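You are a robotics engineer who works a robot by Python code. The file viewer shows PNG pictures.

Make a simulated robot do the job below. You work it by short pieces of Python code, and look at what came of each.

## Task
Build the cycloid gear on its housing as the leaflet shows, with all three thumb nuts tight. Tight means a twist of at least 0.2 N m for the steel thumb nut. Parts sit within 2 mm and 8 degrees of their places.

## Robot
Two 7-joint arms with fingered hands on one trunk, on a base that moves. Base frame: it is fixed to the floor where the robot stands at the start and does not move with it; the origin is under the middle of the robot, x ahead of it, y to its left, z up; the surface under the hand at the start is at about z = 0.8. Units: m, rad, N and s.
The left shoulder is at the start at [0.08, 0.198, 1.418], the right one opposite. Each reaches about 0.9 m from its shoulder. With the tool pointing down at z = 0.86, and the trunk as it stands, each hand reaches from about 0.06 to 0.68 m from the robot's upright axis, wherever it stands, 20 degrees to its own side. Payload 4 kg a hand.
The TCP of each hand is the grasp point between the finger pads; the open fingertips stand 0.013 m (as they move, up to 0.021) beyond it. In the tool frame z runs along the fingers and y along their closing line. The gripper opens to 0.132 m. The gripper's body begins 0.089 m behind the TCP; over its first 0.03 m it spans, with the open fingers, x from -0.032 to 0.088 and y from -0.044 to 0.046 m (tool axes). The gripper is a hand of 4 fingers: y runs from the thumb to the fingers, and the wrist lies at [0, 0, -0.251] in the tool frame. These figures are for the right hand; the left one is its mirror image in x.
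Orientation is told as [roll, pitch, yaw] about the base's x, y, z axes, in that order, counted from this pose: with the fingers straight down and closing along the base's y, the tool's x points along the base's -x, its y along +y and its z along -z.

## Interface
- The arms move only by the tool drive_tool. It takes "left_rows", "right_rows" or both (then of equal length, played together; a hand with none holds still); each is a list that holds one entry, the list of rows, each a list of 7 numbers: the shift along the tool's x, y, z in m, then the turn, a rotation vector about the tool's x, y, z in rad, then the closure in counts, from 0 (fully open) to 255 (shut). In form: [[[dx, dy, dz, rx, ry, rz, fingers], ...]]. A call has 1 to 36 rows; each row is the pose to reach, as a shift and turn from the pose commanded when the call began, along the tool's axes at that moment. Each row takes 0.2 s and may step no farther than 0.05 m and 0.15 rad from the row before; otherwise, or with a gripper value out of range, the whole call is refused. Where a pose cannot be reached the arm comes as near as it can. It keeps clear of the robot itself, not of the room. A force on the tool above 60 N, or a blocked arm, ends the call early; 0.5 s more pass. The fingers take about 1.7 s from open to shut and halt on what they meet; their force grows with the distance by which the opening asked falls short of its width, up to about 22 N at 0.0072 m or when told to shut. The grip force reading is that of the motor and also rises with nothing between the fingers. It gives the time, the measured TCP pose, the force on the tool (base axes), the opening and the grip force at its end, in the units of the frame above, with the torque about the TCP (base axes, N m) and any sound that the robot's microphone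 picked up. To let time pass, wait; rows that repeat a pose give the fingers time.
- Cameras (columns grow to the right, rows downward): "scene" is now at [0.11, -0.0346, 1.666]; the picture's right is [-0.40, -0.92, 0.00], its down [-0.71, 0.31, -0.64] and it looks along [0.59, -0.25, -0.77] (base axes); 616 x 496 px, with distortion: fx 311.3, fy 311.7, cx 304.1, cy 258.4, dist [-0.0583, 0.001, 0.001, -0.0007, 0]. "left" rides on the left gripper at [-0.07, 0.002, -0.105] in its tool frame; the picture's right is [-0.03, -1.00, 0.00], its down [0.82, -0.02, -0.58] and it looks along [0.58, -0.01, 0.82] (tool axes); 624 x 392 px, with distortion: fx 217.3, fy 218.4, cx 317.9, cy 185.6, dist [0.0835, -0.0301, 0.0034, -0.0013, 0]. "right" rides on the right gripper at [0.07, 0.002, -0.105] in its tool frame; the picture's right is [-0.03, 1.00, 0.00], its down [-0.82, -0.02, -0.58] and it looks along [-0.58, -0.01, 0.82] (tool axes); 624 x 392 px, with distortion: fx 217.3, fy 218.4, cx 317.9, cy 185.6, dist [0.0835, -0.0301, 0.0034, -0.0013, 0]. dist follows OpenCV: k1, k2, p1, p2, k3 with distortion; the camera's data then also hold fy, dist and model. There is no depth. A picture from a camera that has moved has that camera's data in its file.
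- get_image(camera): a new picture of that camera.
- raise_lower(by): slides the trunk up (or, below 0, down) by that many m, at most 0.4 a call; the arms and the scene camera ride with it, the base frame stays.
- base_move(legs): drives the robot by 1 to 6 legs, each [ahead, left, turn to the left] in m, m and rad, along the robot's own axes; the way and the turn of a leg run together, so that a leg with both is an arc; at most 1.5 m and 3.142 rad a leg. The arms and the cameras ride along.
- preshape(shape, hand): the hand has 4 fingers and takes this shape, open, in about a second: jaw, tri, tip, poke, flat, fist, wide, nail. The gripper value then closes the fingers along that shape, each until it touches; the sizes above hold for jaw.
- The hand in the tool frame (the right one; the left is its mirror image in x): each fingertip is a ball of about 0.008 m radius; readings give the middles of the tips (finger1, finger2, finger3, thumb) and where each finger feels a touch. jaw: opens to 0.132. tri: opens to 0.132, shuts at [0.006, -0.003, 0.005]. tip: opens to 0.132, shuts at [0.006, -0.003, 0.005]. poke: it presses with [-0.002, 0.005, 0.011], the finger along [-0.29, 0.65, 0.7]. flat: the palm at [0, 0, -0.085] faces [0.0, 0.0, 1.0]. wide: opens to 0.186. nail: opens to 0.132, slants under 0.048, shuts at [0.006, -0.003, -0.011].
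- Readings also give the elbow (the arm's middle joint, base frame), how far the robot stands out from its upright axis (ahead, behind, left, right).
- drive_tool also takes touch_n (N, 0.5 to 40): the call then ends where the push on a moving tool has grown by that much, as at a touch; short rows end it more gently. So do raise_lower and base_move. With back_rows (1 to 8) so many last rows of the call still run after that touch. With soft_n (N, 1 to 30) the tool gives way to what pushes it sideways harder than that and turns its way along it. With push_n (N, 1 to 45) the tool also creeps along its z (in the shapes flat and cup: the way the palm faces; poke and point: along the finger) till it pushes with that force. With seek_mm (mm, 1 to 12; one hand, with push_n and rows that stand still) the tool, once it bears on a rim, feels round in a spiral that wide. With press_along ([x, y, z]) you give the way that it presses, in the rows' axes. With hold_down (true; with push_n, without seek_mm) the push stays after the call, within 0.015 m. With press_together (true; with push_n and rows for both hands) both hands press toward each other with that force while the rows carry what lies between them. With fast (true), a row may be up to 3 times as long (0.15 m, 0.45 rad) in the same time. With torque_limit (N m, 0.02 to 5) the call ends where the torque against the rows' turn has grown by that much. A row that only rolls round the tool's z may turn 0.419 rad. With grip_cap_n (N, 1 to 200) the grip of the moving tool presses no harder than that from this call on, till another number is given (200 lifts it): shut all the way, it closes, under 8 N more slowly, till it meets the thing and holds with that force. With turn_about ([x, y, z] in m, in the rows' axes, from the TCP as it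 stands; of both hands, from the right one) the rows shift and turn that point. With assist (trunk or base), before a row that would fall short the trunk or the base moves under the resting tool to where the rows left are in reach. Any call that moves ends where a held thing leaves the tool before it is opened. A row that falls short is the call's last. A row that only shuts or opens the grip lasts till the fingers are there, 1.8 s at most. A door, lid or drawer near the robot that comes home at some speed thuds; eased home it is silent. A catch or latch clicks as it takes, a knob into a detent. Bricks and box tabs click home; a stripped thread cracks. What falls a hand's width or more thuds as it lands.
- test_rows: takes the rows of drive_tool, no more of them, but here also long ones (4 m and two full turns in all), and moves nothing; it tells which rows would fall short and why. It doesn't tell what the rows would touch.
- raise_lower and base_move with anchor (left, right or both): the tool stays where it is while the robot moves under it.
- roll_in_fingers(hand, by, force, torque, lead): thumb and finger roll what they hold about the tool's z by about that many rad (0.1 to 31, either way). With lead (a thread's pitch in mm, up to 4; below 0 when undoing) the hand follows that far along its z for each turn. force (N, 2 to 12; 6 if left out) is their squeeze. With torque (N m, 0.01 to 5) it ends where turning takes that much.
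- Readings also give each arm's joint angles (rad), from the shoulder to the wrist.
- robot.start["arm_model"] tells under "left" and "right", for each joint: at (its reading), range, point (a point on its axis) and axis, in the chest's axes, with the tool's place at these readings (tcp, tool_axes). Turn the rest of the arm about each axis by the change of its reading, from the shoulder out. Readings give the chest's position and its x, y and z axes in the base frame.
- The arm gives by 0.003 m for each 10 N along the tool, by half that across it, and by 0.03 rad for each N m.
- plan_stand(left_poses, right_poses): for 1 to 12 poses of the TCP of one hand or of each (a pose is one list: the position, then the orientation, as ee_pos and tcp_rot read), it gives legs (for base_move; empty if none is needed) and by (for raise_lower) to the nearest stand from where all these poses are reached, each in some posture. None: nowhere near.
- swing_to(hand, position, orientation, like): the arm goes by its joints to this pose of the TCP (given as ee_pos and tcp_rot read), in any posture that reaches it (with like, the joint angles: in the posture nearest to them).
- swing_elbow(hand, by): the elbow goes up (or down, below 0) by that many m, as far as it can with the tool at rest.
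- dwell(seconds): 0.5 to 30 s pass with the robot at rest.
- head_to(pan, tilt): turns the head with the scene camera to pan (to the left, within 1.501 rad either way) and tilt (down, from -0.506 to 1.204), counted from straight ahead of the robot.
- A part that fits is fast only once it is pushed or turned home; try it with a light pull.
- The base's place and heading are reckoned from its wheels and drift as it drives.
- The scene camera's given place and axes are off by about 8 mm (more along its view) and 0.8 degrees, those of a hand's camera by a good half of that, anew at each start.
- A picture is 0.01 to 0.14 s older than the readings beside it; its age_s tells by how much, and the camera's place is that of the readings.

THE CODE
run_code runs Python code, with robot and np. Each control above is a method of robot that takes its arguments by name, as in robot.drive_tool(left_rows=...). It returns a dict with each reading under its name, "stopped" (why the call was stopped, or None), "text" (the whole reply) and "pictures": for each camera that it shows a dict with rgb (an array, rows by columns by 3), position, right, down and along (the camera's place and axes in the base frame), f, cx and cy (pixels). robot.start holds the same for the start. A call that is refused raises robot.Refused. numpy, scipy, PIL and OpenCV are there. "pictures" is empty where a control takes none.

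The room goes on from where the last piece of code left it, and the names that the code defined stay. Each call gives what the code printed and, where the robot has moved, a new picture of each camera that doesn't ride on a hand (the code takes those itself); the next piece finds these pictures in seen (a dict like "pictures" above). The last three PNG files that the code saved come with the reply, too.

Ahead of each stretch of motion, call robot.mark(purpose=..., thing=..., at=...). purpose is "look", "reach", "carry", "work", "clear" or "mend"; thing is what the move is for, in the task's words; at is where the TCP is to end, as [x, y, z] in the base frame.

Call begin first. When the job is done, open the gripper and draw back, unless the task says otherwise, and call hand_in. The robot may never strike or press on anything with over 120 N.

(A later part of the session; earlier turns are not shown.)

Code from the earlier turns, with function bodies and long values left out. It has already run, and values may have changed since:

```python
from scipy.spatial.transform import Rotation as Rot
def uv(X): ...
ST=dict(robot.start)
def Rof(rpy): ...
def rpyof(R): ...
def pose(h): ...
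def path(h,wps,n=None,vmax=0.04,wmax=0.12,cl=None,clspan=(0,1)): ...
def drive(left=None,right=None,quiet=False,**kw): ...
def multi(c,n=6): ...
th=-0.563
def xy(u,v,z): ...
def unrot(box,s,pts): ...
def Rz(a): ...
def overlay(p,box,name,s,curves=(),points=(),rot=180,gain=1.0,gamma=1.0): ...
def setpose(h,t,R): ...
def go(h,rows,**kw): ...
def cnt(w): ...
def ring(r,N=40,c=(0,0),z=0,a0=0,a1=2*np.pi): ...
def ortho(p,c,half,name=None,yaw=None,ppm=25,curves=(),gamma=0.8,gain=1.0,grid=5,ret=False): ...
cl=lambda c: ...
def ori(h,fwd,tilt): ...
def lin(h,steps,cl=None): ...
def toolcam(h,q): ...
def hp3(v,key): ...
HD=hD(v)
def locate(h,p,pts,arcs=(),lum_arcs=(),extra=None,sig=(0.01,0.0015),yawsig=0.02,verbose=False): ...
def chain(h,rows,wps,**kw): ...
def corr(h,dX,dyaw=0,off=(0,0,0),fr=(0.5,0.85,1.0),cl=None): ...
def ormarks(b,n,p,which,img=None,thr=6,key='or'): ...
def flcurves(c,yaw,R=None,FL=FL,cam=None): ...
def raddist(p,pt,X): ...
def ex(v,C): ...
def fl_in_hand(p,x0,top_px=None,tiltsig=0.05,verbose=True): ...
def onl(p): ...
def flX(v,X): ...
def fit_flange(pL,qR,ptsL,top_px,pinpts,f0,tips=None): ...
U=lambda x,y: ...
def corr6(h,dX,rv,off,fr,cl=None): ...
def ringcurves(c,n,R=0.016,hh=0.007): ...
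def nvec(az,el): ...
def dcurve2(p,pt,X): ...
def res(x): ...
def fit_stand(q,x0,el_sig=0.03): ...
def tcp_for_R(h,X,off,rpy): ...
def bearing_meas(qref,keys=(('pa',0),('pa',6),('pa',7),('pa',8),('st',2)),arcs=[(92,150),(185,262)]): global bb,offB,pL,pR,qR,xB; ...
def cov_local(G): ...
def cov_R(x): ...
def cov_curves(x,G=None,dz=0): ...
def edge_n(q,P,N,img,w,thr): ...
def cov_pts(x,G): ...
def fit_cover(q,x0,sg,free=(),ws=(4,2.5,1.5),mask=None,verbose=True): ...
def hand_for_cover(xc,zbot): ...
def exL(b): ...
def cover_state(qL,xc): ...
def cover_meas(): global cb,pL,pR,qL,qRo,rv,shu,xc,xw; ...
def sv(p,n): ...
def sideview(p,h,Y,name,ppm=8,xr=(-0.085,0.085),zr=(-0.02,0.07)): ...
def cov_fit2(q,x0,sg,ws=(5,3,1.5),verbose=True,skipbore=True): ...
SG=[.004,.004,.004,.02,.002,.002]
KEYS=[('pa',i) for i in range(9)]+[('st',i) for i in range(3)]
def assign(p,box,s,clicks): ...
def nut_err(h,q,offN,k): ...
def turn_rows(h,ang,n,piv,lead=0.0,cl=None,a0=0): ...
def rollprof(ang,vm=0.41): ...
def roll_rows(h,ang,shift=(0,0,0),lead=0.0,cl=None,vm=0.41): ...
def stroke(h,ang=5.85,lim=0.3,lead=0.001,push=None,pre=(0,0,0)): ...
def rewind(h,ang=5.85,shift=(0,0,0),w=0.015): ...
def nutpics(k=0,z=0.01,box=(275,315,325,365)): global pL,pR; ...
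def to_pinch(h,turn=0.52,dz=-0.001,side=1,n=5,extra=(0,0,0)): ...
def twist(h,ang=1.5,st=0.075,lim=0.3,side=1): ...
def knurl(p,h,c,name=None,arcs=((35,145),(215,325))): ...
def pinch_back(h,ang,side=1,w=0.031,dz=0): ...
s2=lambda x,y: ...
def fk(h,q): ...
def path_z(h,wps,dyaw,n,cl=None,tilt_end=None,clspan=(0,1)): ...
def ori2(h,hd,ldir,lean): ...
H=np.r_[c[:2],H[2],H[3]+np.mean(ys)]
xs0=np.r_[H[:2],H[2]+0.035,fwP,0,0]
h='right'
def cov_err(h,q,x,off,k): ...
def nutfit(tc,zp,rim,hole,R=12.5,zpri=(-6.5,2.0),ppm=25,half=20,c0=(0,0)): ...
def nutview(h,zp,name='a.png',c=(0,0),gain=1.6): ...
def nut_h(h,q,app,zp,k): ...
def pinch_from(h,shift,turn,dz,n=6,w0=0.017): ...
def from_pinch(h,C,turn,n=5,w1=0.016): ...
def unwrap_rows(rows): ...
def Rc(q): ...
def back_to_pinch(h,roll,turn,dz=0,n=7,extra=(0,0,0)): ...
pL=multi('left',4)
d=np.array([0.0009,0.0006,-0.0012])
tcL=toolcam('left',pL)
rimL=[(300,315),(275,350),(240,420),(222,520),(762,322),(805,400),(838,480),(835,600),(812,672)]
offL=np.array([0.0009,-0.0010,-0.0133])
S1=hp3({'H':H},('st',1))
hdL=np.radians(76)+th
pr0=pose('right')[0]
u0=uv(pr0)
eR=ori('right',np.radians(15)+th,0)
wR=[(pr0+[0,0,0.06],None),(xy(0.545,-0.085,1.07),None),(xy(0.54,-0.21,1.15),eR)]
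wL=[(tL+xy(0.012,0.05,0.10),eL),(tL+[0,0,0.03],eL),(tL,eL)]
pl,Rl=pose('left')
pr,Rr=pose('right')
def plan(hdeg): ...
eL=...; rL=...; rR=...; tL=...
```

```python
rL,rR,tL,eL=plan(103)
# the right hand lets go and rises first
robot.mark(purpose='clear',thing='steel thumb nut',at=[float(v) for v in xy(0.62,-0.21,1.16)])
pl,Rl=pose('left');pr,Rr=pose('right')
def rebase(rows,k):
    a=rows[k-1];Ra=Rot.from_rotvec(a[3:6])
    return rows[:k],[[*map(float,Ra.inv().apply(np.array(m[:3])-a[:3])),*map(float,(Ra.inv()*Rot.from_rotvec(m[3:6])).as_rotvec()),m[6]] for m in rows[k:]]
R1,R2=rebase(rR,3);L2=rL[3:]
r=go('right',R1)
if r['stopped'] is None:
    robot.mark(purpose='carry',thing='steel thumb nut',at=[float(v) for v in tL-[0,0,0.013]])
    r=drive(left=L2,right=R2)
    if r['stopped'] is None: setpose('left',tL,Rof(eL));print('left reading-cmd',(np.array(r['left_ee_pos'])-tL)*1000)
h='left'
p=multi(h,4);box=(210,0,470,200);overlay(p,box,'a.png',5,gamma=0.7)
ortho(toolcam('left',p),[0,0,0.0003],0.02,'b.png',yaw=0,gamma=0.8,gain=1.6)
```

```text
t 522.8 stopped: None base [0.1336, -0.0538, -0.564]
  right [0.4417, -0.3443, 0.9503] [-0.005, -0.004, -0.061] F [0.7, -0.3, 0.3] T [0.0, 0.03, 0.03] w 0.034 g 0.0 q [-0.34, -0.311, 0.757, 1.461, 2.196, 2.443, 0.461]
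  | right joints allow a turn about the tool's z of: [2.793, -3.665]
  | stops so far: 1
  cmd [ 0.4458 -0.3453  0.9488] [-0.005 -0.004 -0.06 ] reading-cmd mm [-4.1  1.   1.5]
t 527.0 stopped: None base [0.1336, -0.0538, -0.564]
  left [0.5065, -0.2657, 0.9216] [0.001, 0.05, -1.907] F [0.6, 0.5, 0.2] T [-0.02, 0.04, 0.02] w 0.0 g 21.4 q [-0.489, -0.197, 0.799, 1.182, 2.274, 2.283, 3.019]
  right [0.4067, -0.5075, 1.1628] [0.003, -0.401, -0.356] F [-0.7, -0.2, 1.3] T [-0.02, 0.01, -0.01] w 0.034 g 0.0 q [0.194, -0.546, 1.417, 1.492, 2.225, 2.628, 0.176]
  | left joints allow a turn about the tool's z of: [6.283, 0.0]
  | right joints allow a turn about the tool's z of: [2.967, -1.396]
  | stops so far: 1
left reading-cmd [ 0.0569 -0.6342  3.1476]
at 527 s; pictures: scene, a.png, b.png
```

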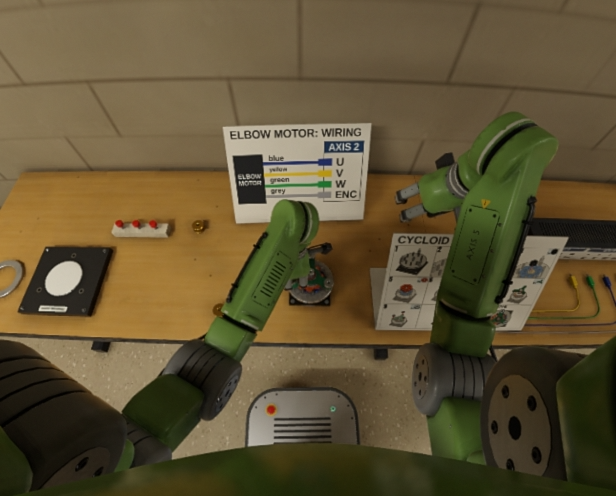

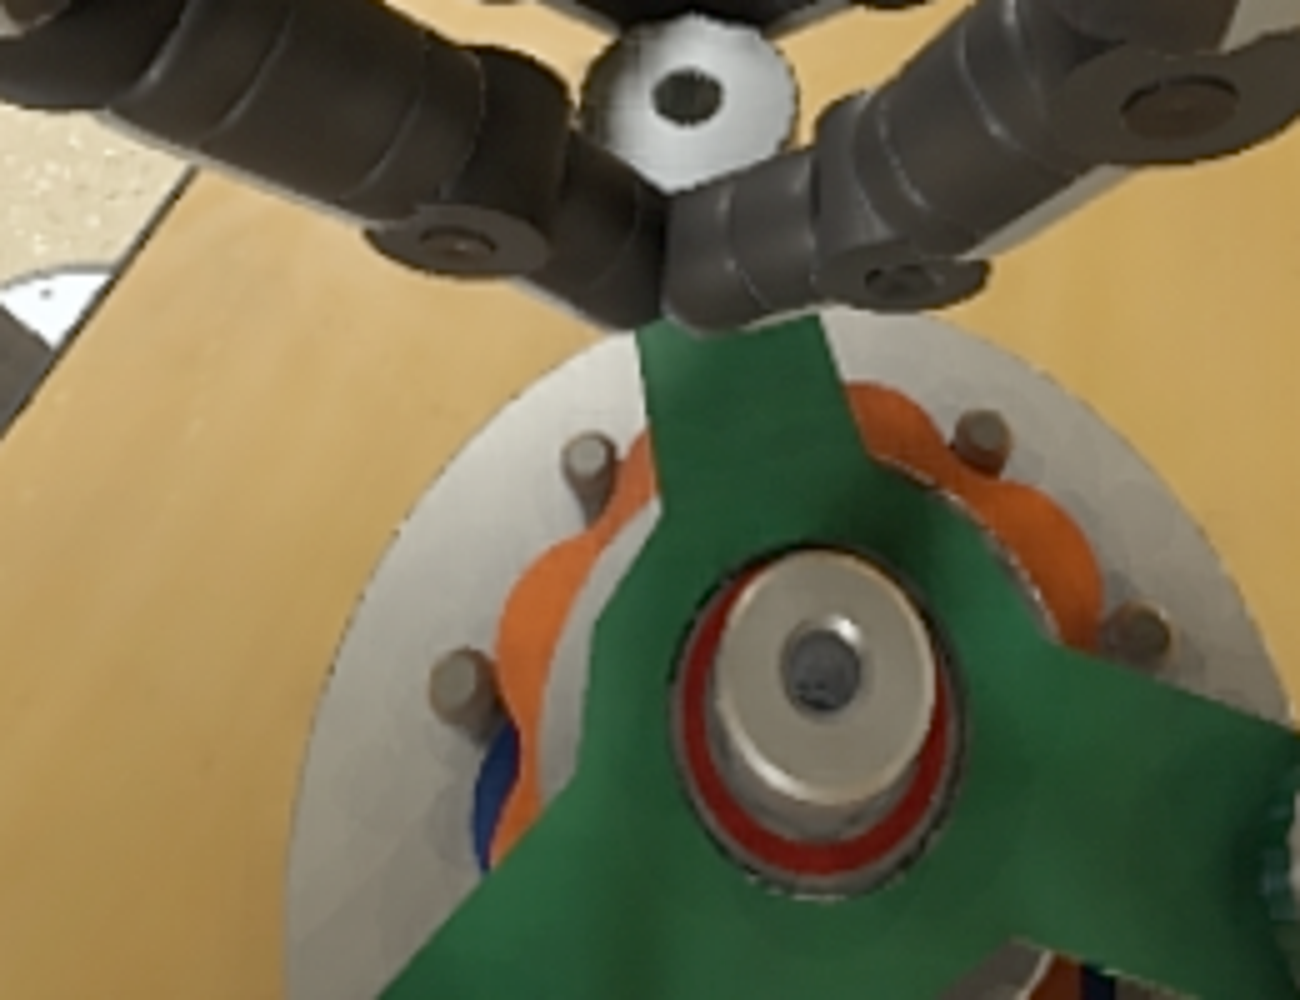

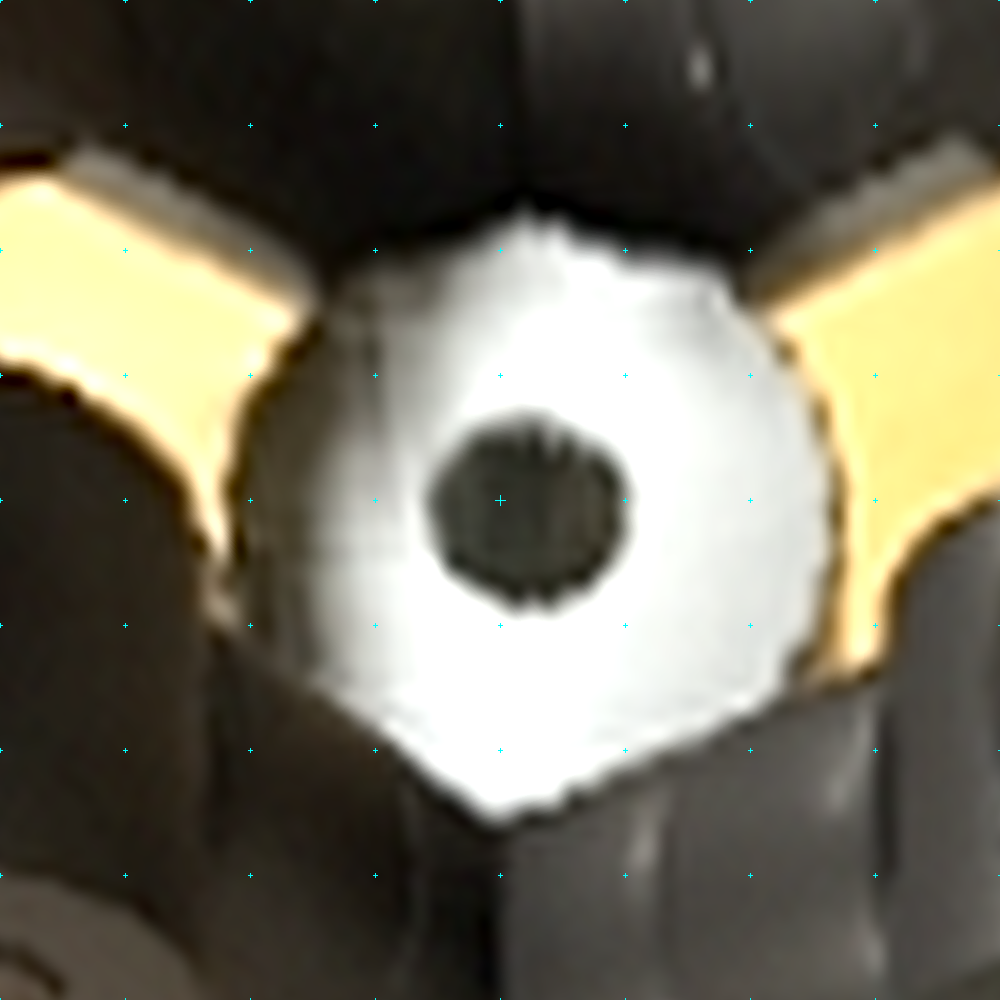

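```python
pts=assign(p,box,5,[(588,458),(458,686),(984,436),(1143,632)])
shu=unrot(box,5,{0:(824,663)})[0]
q=locate(h,p,pts,arcs=[],extra=exL,yawsig=0.02)
offL=np.array([0.0008,-0.0010,-0.0135])
x=cov_fit2(q,xs0,SG)
e1=nut_err(h,q,offL,1);e2=cov_err(h,q,x,offL,1)
print(q['t'],rpyof(q['R']),(q['t']-np.array(ST['left_ee_pos']))*1000)
overlay(q,box,'a.png',5,curves=cov_curves(x)+[(cl(ring(HD['Rp'],72))+H[:3],(0,255,0))],points=[hp3({'H':H},k) for k in KEYS],gamma=0.7)
sv(p,'b.png')
```

```text
('pa', 6) 9.4; ('pa', 7) 10.9; ('pa', 4) 9.0; ('pa', 3) 9.9; 
  located: d mm [-2.3  0.4  1.9  0.5  0.  -7.2] sd [0.18 0.16 0.49 1.49 1.48 3.04] pt res [ 0.3 -0.8 -0.1  1.1  0.4  1.3  0.2 -0.4 -0.6 -1.1]
  cover [ 502.42 -320.25  887.56] yaw,tilts deg [205.05  -0.     0.  ] sd [0.09 0.21 0.66] [0.12 0.11 0.11] med 0.2 25 1
nut bottom - stud top: housing mm [ 0.66 -0.95 18.18]  hand mm [-1.07  0.55 18.18]
by the cover: housing mm [ 1.22 -1.28 15.74]  hand mm [-1.54 -0.03 15.77]
[ 0.5049 -0.2642  0.9238] [ 0.0006  0.0518 -1.9177] [-1.5905  0.8949  5.3855]
at 527 s; pictures: a.png, b.png
```

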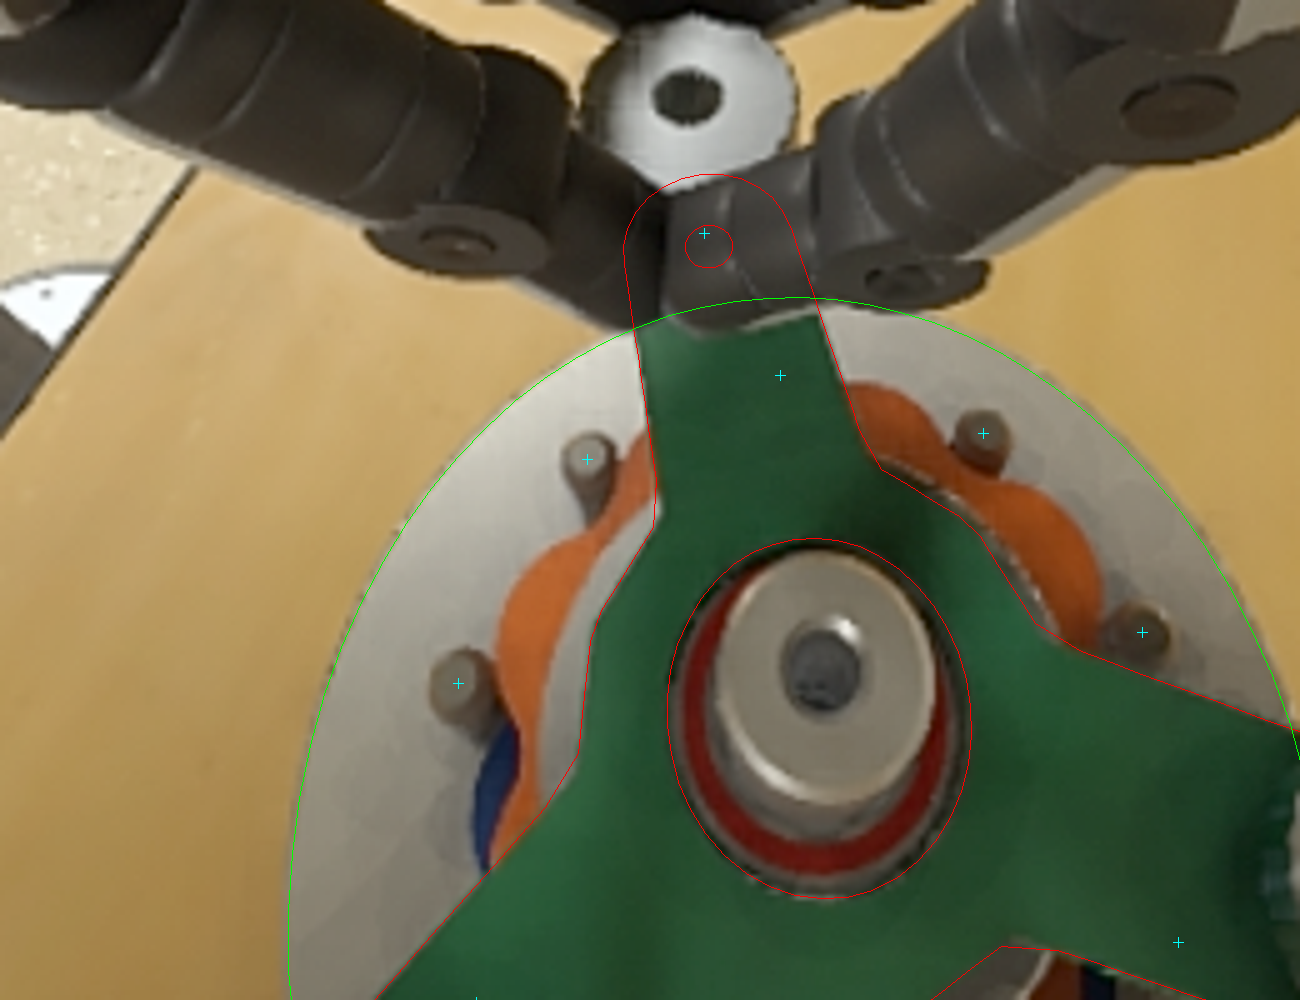

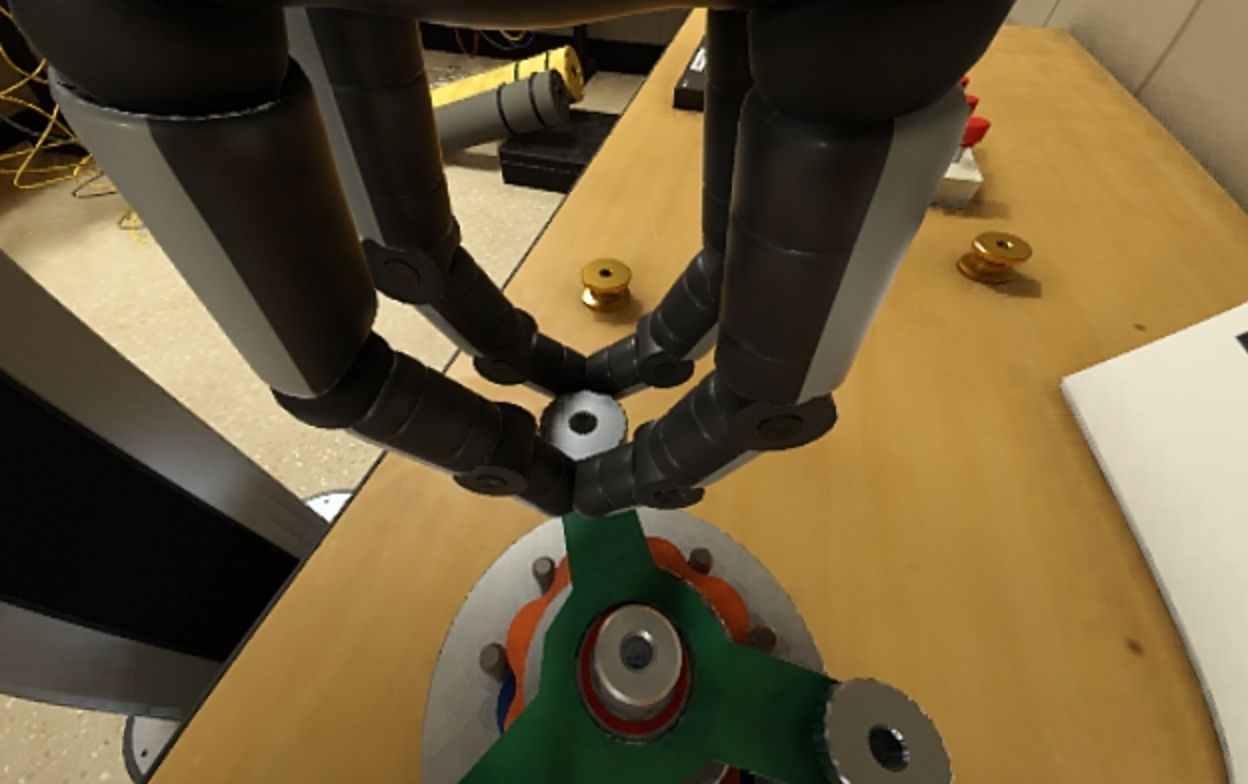

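```python
dX=Rz(H[3]).T@np.array([0.0014,-0.0002,-0.0112])
rows=corr(h,dX,dyaw=-0.06,off=offL,fr=((0.5,0.35),(0.9,0.7),(1,0.92),(1,1)))
r=go(h,rows)
p=multi(h,4);overlay(p,box,'a.png',5,gamma=0.7)
ortho(toolcam('left',p),[0,0,0.0003],0.02,'b.png',yaw=0,gamma=0.8,gain=1.2)
```

```text
t 528.8 stopped: None base [0.1336, -0.0538, -0.564]
  left [0.5075, -0.2662, 0.9118] [0.003, 0.049, -1.964] F [0.1, 0.2, 0.3] T [-0.01, -0.02, 0.01] w 0.0 g 21.6 q [-0.489, -0.187, 0.771, 1.187, 2.286, 2.26, 2.981]
  | left joints allow a turn about the tool's z of: [6.283, 0.0]
  | stops so far: 1
  cmd [ 0.5079 -0.2652  0.9073] [ 0.      0.046  -1.9669] reading-cmd mm [-0.4 -1.   4.5]
at 529 s; pictures: scene, a.png, b.png
```

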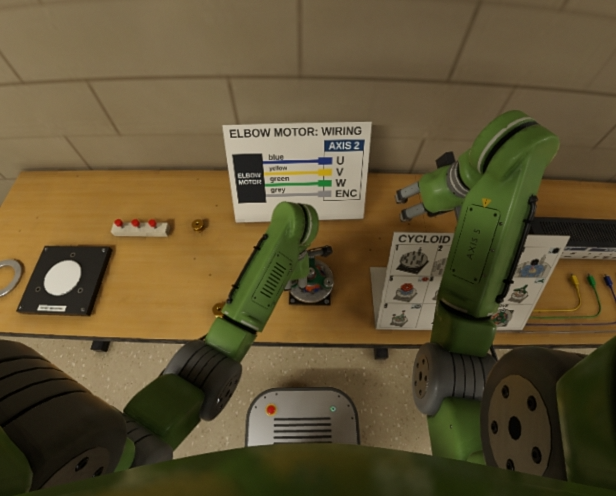

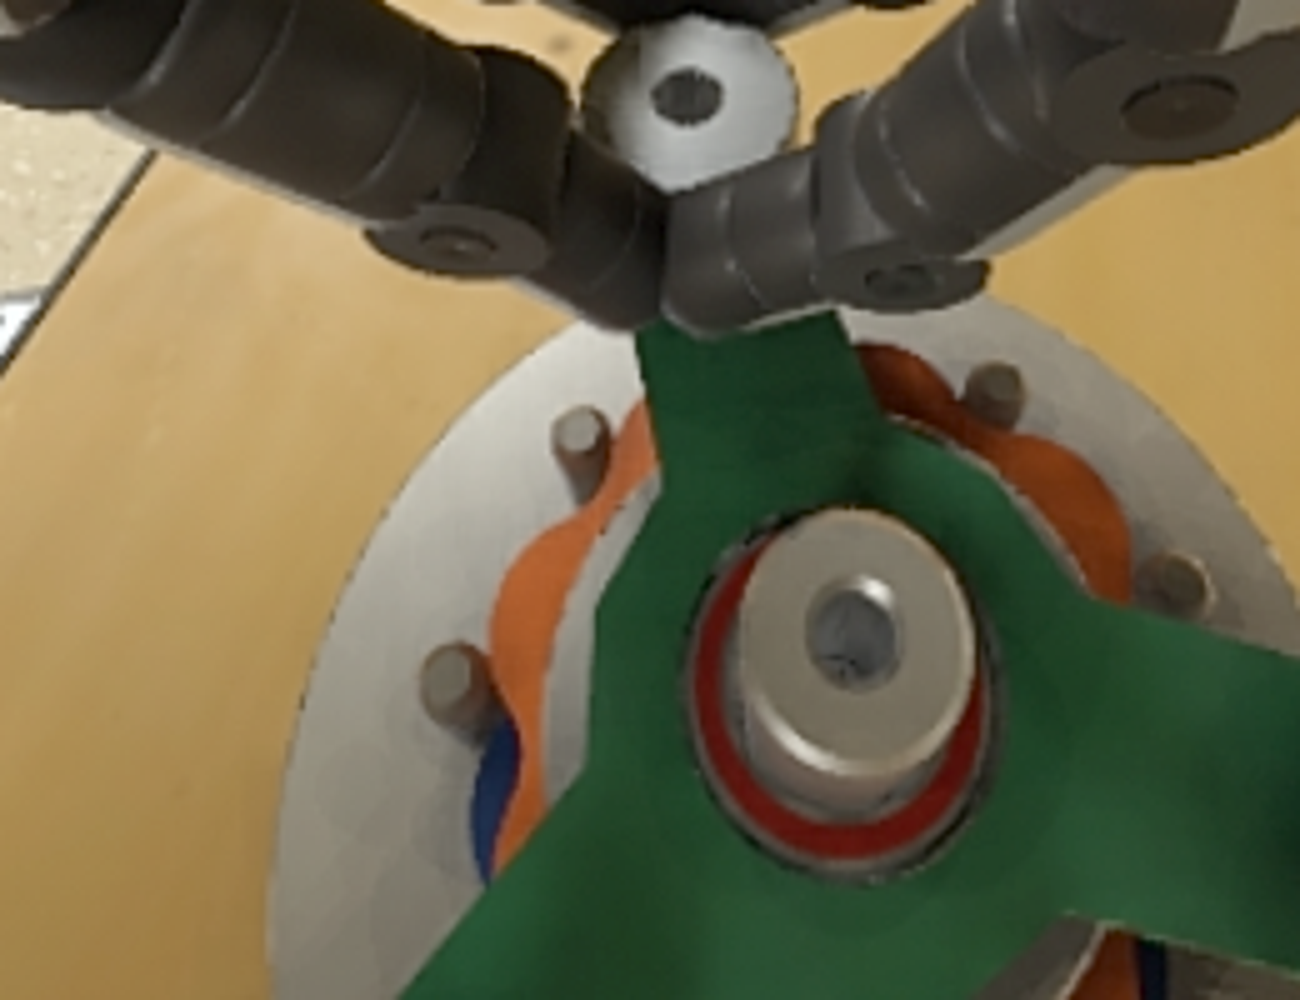

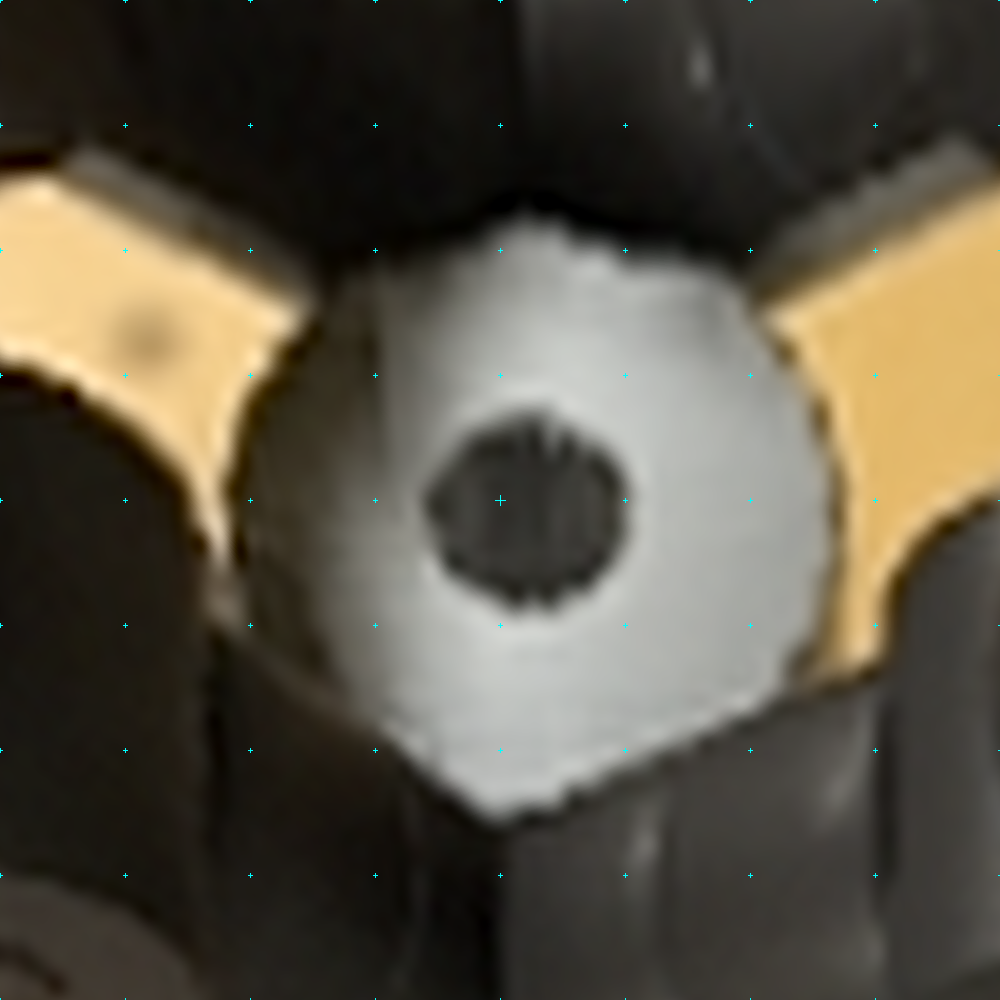

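```python
pts=assign(p,box,5,[(579,432),(448,680),(997,388),(1179,581)])
shu=unrot(box,5,{0:(857,633)})[0]
q=locate(h,p,pts,arcs=[],extra=exL,yawsig=0.02)
x=cov_fit2(q,xs0,SG)
e1=nut_err(h,q,offL,1);e2=cov_err(h,q,x,offL,1)
print(q['t'],rpyof(q['R']),(q['t']-np.array(r['left_ee_pos']))*1000);print(ST['chest position'])
```

```text
('pa', 6) 10.1; ('pa', 7) 12.2; ('pa', 4) 8.6; ('pa', 3) 8.5; 
  located: d mm [-2.6  0.5 -1.1  0.3 -0.1 -4.6] sd [0.16 0.14 0.43 1.49 1.48 2.89] pt res [ 0.3 -0.8 -0.3  0.6 -0.3  1.7  0.5 -0.8 -0.3 -0.5]
  cover [ 502.37 -320.94  889.68] yaw,tilts deg [204.88   0.     0.  ] sd [0.2  0.28 0.92] [0.14 0.11 0.11] med 0.23 18 4
nut bottom - stud top: housing mm [ 0.31 -0.12  5.97]  hand mm [-0.18  0.02  5.97]
by the cover: housing mm [ 0.36 -0.95  1.4 ]  hand mm [-1.   -0.08  1.41]
[ 0.5058 -0.2643  0.9116] [ 0.0005  0.0504 -1.9694] [-1.7308  1.892  -0.1805]
[0.1331, -0.055, 1.4222]
at 529 s; pictures: none, as the robot has not moved
```

```python
setpose(h,np.array([0.5079,-0.2652,0.9073]),Rof([0,0.046,-1.9669]))
zs=[0.001,0.002,0.003,0.0038,0.0046,0.0053,0.006,0.0067,0.0074,0.0081,0.0088,0.0095,0.0102,0.0109]
rows=lin(h,[np.array([0.00037,-0.00015,0])*min(1,(i+1)/2)-[0,0,z] for i,z in enumerate(zs)])
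r=go(h,rows,touch_n=2)
p=multi(h,4);overlay(p,box,'a.png',5,gamma=0.7)
ortho(toolcam('left',p),[0,0,0.0003],0.02,'b.png',yaw=0,gamma=0.8,gain=1.2);print(ST['chest position'])
```

```text
t 531.9 stopped: stopped in row 13 (left hand): the force on the tool changed by as much as was asked; the commanded pose now lies on the row's line, as far along as the tool got base [0.1336, -0.0538, -0.564]
  left [0.5089, -0.2661, 0.9037] [0.002, 0.049, -1.964] F [-1.3, -1.5, 0.1] T [0.01, 0.02, -0.01] w 0.0 g 17.4 q [-0.487, -0.176, 0.747, 1.185, 2.304, 2.234, 2.998]
  | left joints allow a turn about the tool's z of: [6.283, 0.0]
  | stops so far: 1
  | stopped in row 13 (left hand): the force on the tool changed by as much as was asked; the commanded pose now lies on the row's line, as far along as the tool got
[0.1329, -0.0553, 1.4222]
at 532 s; pictures: scene, a.png, b.png
```

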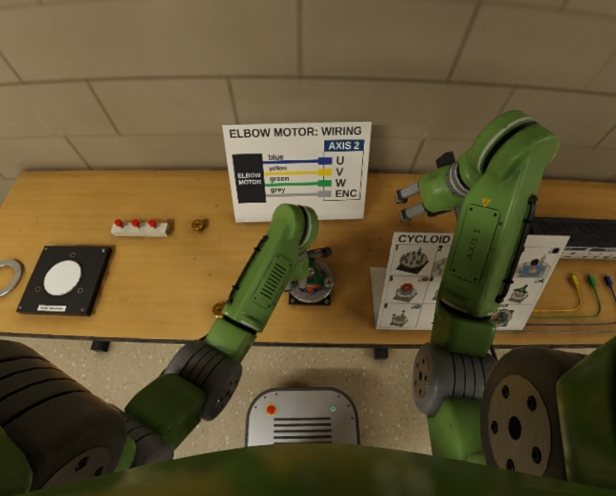

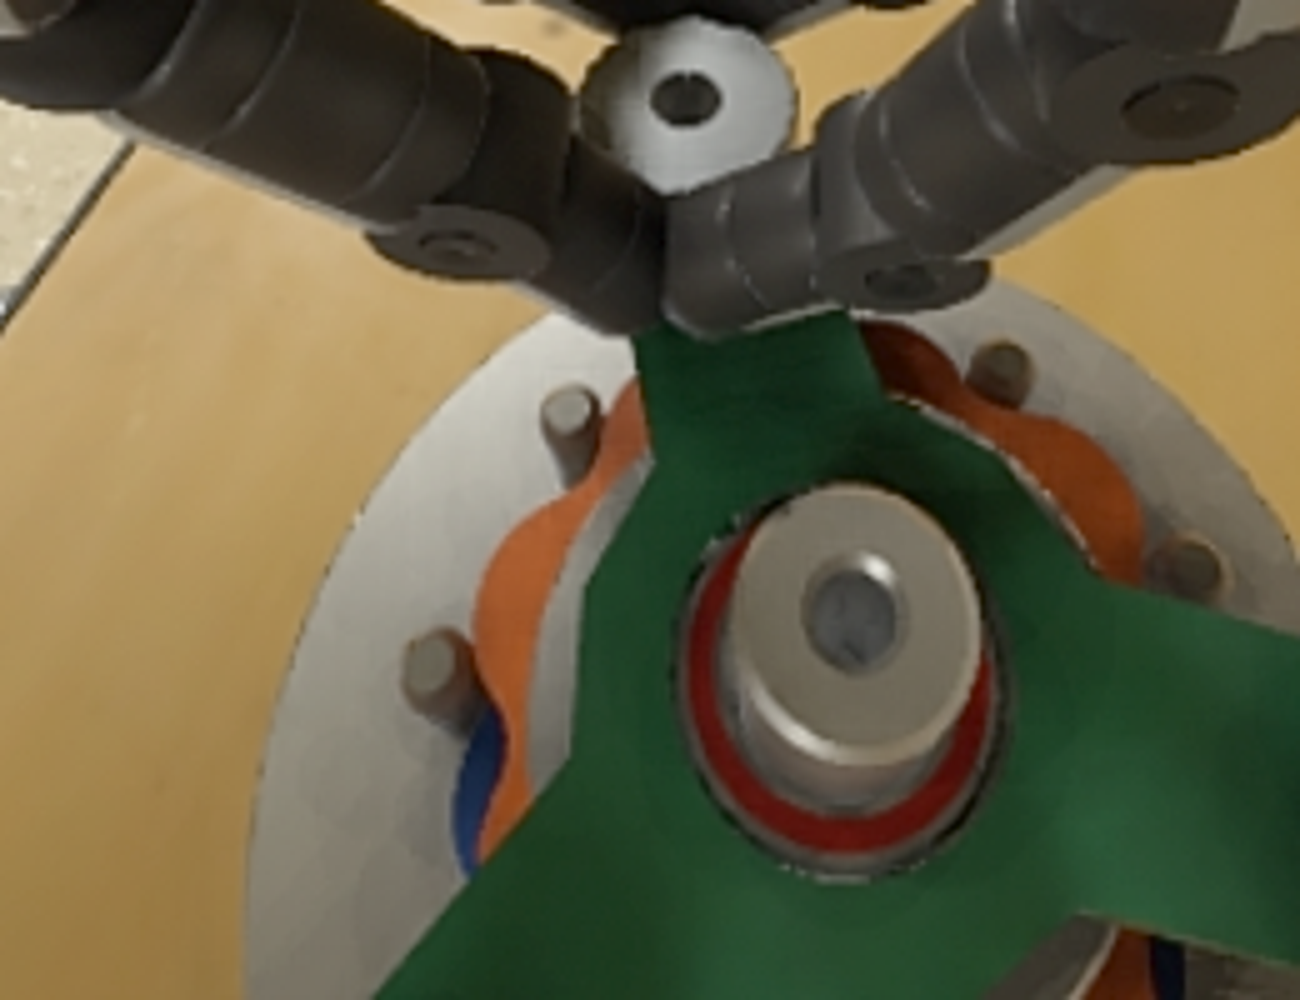

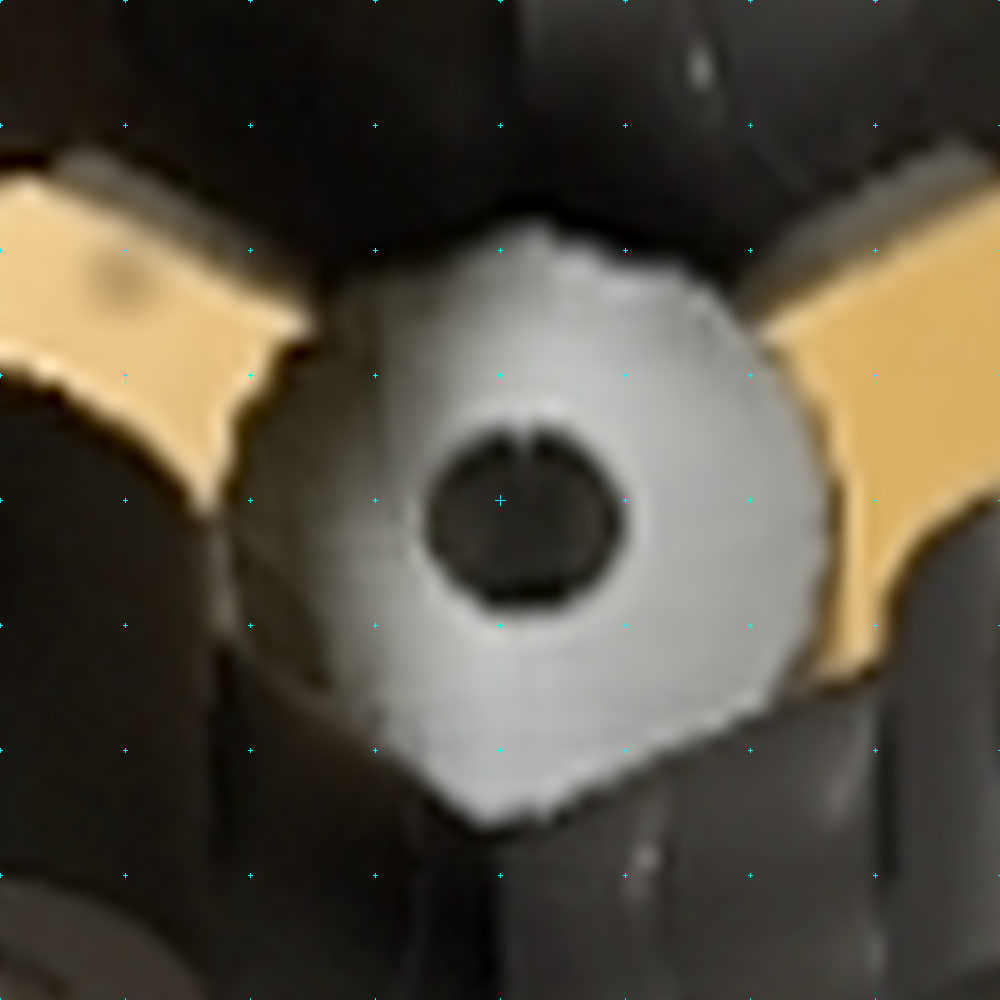

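```python
robot.mark(purpose='work',thing='steel thumb nut',at=[float(v) for v in pose(h)[0]])
p0=np.array(r['left_ee_pos']);setpose(h,p0,Rof([0,0.046,-1.9669]));p0,R0=pose(h)
piv=p0+R0@np.array([0,0,0.005]);rows=[]
for i in (1,2,3):
    f=i/3;R=Rof([0,0.046*(1-f),-1.9669-0.13*i]);t=piv+np.array([-0.0004,-0.0004,0])*f-R@np.array([0,0,0.005])
    rows.append([*map(float,R0.T@(t-p0)),*map(float,Rot.from_matrix(R0.T@R).as_rotvec()),255.])
l=rows[-1];Rl=Rot.from_rotvec(l[3:6])
for a in rollprof(5.4): rows.append([*l[:3],*map(float,(Rl*Rot.from_rotvec([0,0,a])).as_rotvec()),255.])
rows=unwrap_rows(rows);print(np.round(rows,3))
print(robot.test_rows(left_rows=[rows])['text'])
```

```text
[[ -0.     -0.     -0.     -0.005  -0.015   0.13  255.   ]
 [ -0.     -0.     -0.     -0.008  -0.03    0.26  255.   ]
 [ -0.     -0.     -0.     -0.009  -0.045   0.39  255.   ]
 [ -0.     -0.     -0.     -0.014  -0.045   0.602 255.   ]
 [ -0.     -0.     -0.     -0.023  -0.042   0.988 255.   ]
 [ -0.     -0.     -0.     -0.032  -0.039   1.373 255.   ]
 [ -0.     -0.     -0.     -0.04   -0.033   1.759 255.   ]
 [ -0.     -0.     -0.     -0.049  -0.027   2.145 255.   ]
 [ -0.     -0.     -0.     -0.058  -0.018   2.53  255.   ]
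 [ -0.     -0.     -0.     -0.067  -0.008   2.916 255.   ]
 [ -0.     -0.     -0.     -0.076   0.006   3.301 255.   ]
 [ -0.     -0.     -0.     -0.085   0.024   3.687 255.   ]
 [ -0.     -0.     -0.     -0.094   0.047   4.072 255.   ]
 [ -0.     -0.     -0.     -0.103   0.079   4.457 255.   ]
 [ -0.     -0.     -0.     -0.111   0.127   4.841 255.   ]
 [ -0.     -0.     -0.     -0.12    0.207   5.224 255.   ]
 [ -0.     -0.     -0.     -0.129   0.372   5.601 255.   ]
 [ -0.     -0.     -0.     -0.133   0.527   5.762 255.   ]]
every row is in reach
left fingertips at the last pose, as now bent (base frame): [[0.515, -0.283, 0.9], [0.511, -0.248, 0.9], [0.502, -0.248, 0.9], [0.505, -0.284, 0.9]]
at 532 s; pictures: scene
```

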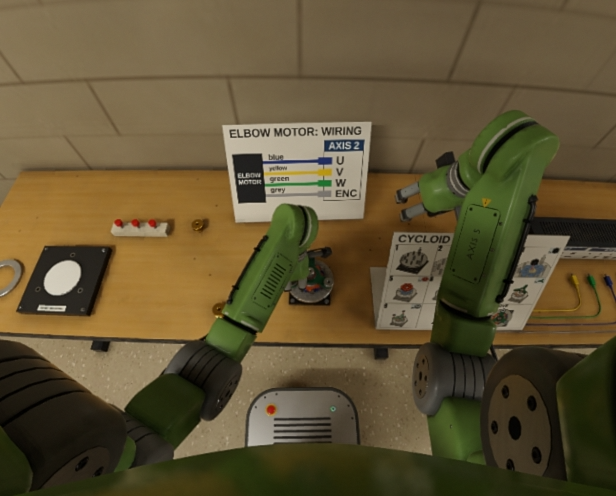

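```python
r=go(h,rows,push_n=2.5,torque_limit=0.15);print(ST['left_fingertips'],ST['chest position'])
p=nutview(h,0.0003,gain=1.2);sv(p,'b.png')
```

```text
t 536.0 stopped: None base [0.1336, -0.0538, -0.564]
  left [0.5086, -0.2656, 0.9033] [-0.002, 0.002, -1.478] F [-0.1, 0.0, 2.5] T [0.01, 0.0, 0.02] w 0.0 g 22.1 q [-0.461, -0.405, 1.29, 0.691, 2.524, 1.916, -2.637]
  | left joints allow a turn about the tool's z of: [0.349, -5.76]
  | stops so far: 1
[[-0.0181, 0.0049, 0.0038], [0.018, 0.0051, 0.003], [0.0182, -0.0041, 0.005], [-0.0189, -0.0045, 0.0034]] [0.133, -0.0546, 1.4222]
at 536 s; pictures: scene, a.png, b.png
```

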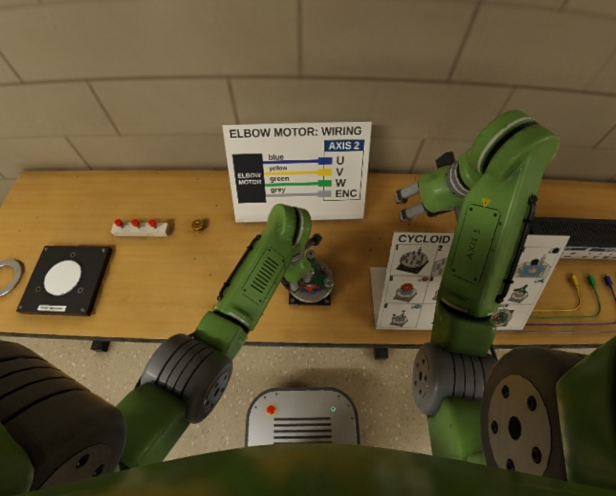

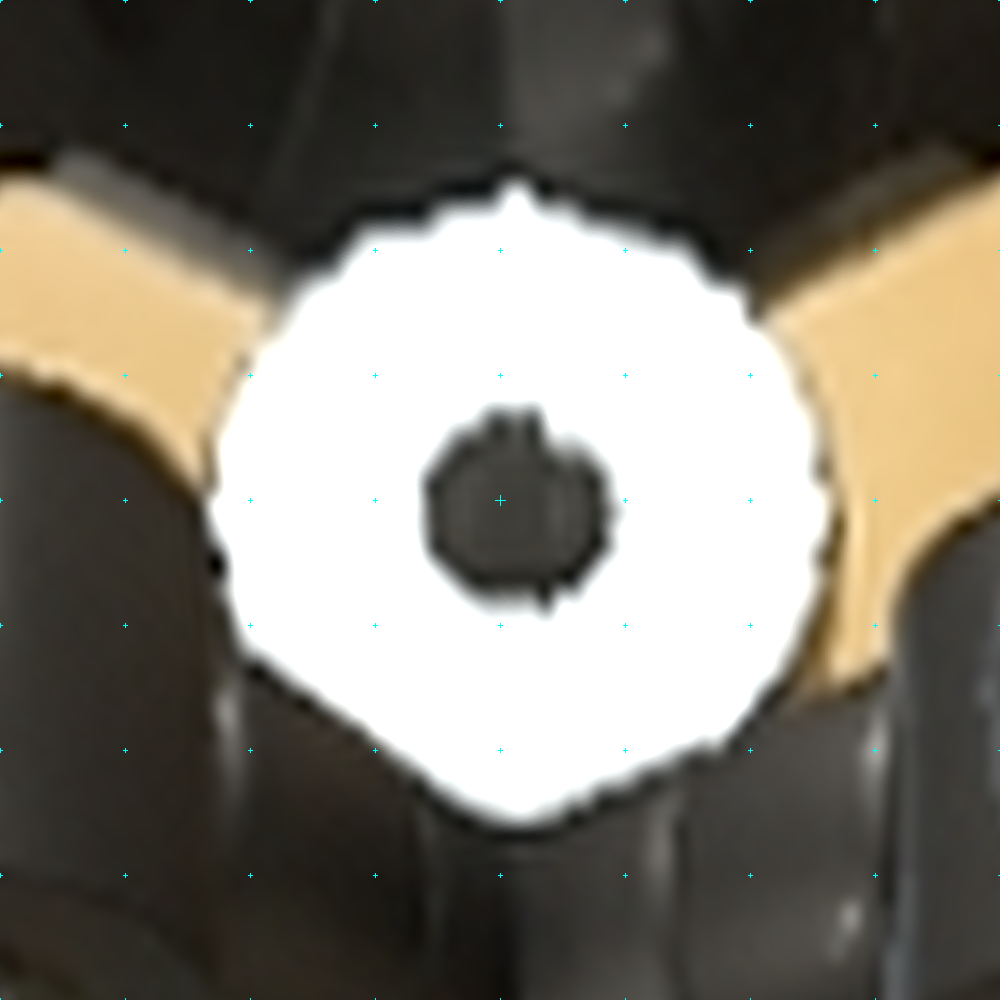

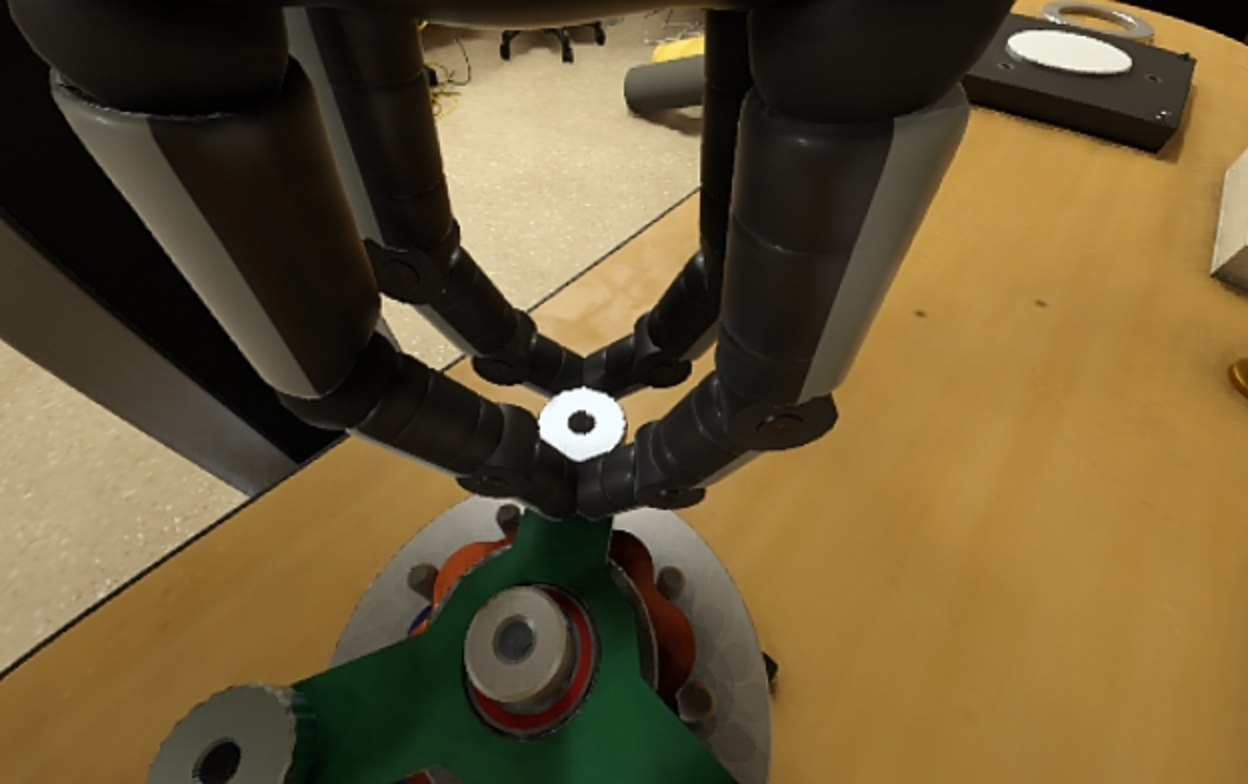

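```python
r=rewind(h,ang=5.7,shift=(0,0,0.0002),w=0.015)
p=nutview(h,0.0003,gain=1.2);overlay(p,box,'b.png',5,gamma=0.7);print(ST['chest position'])
```

```text
t 540.3 stopped: None base [0.1336, -0.0538, -0.564]
  left [0.5088, -0.2654, 0.9026] [-0.003, 0.006, -2.055] F [0.1, 0.1, 0.1] T [0.01, 0.01, 0.01] w 0.0152 g 0.0 q [-0.464, -0.12, 0.579, 1.333, 2.328, 2.25, 2.88]
  | left joints allow a turn about the tool's z of: [6.109, -0.175]
  | stops so far: 1
  cmd [ 0.5086 -0.2656  0.9035] [-0.0028  0.0006 -2.0612] reading-cmd mm [ 0.2  0.2 -0.9]
[0.1335, -0.0556, 1.424]
at 540 s; pictures: scene, a.png, b.png
```

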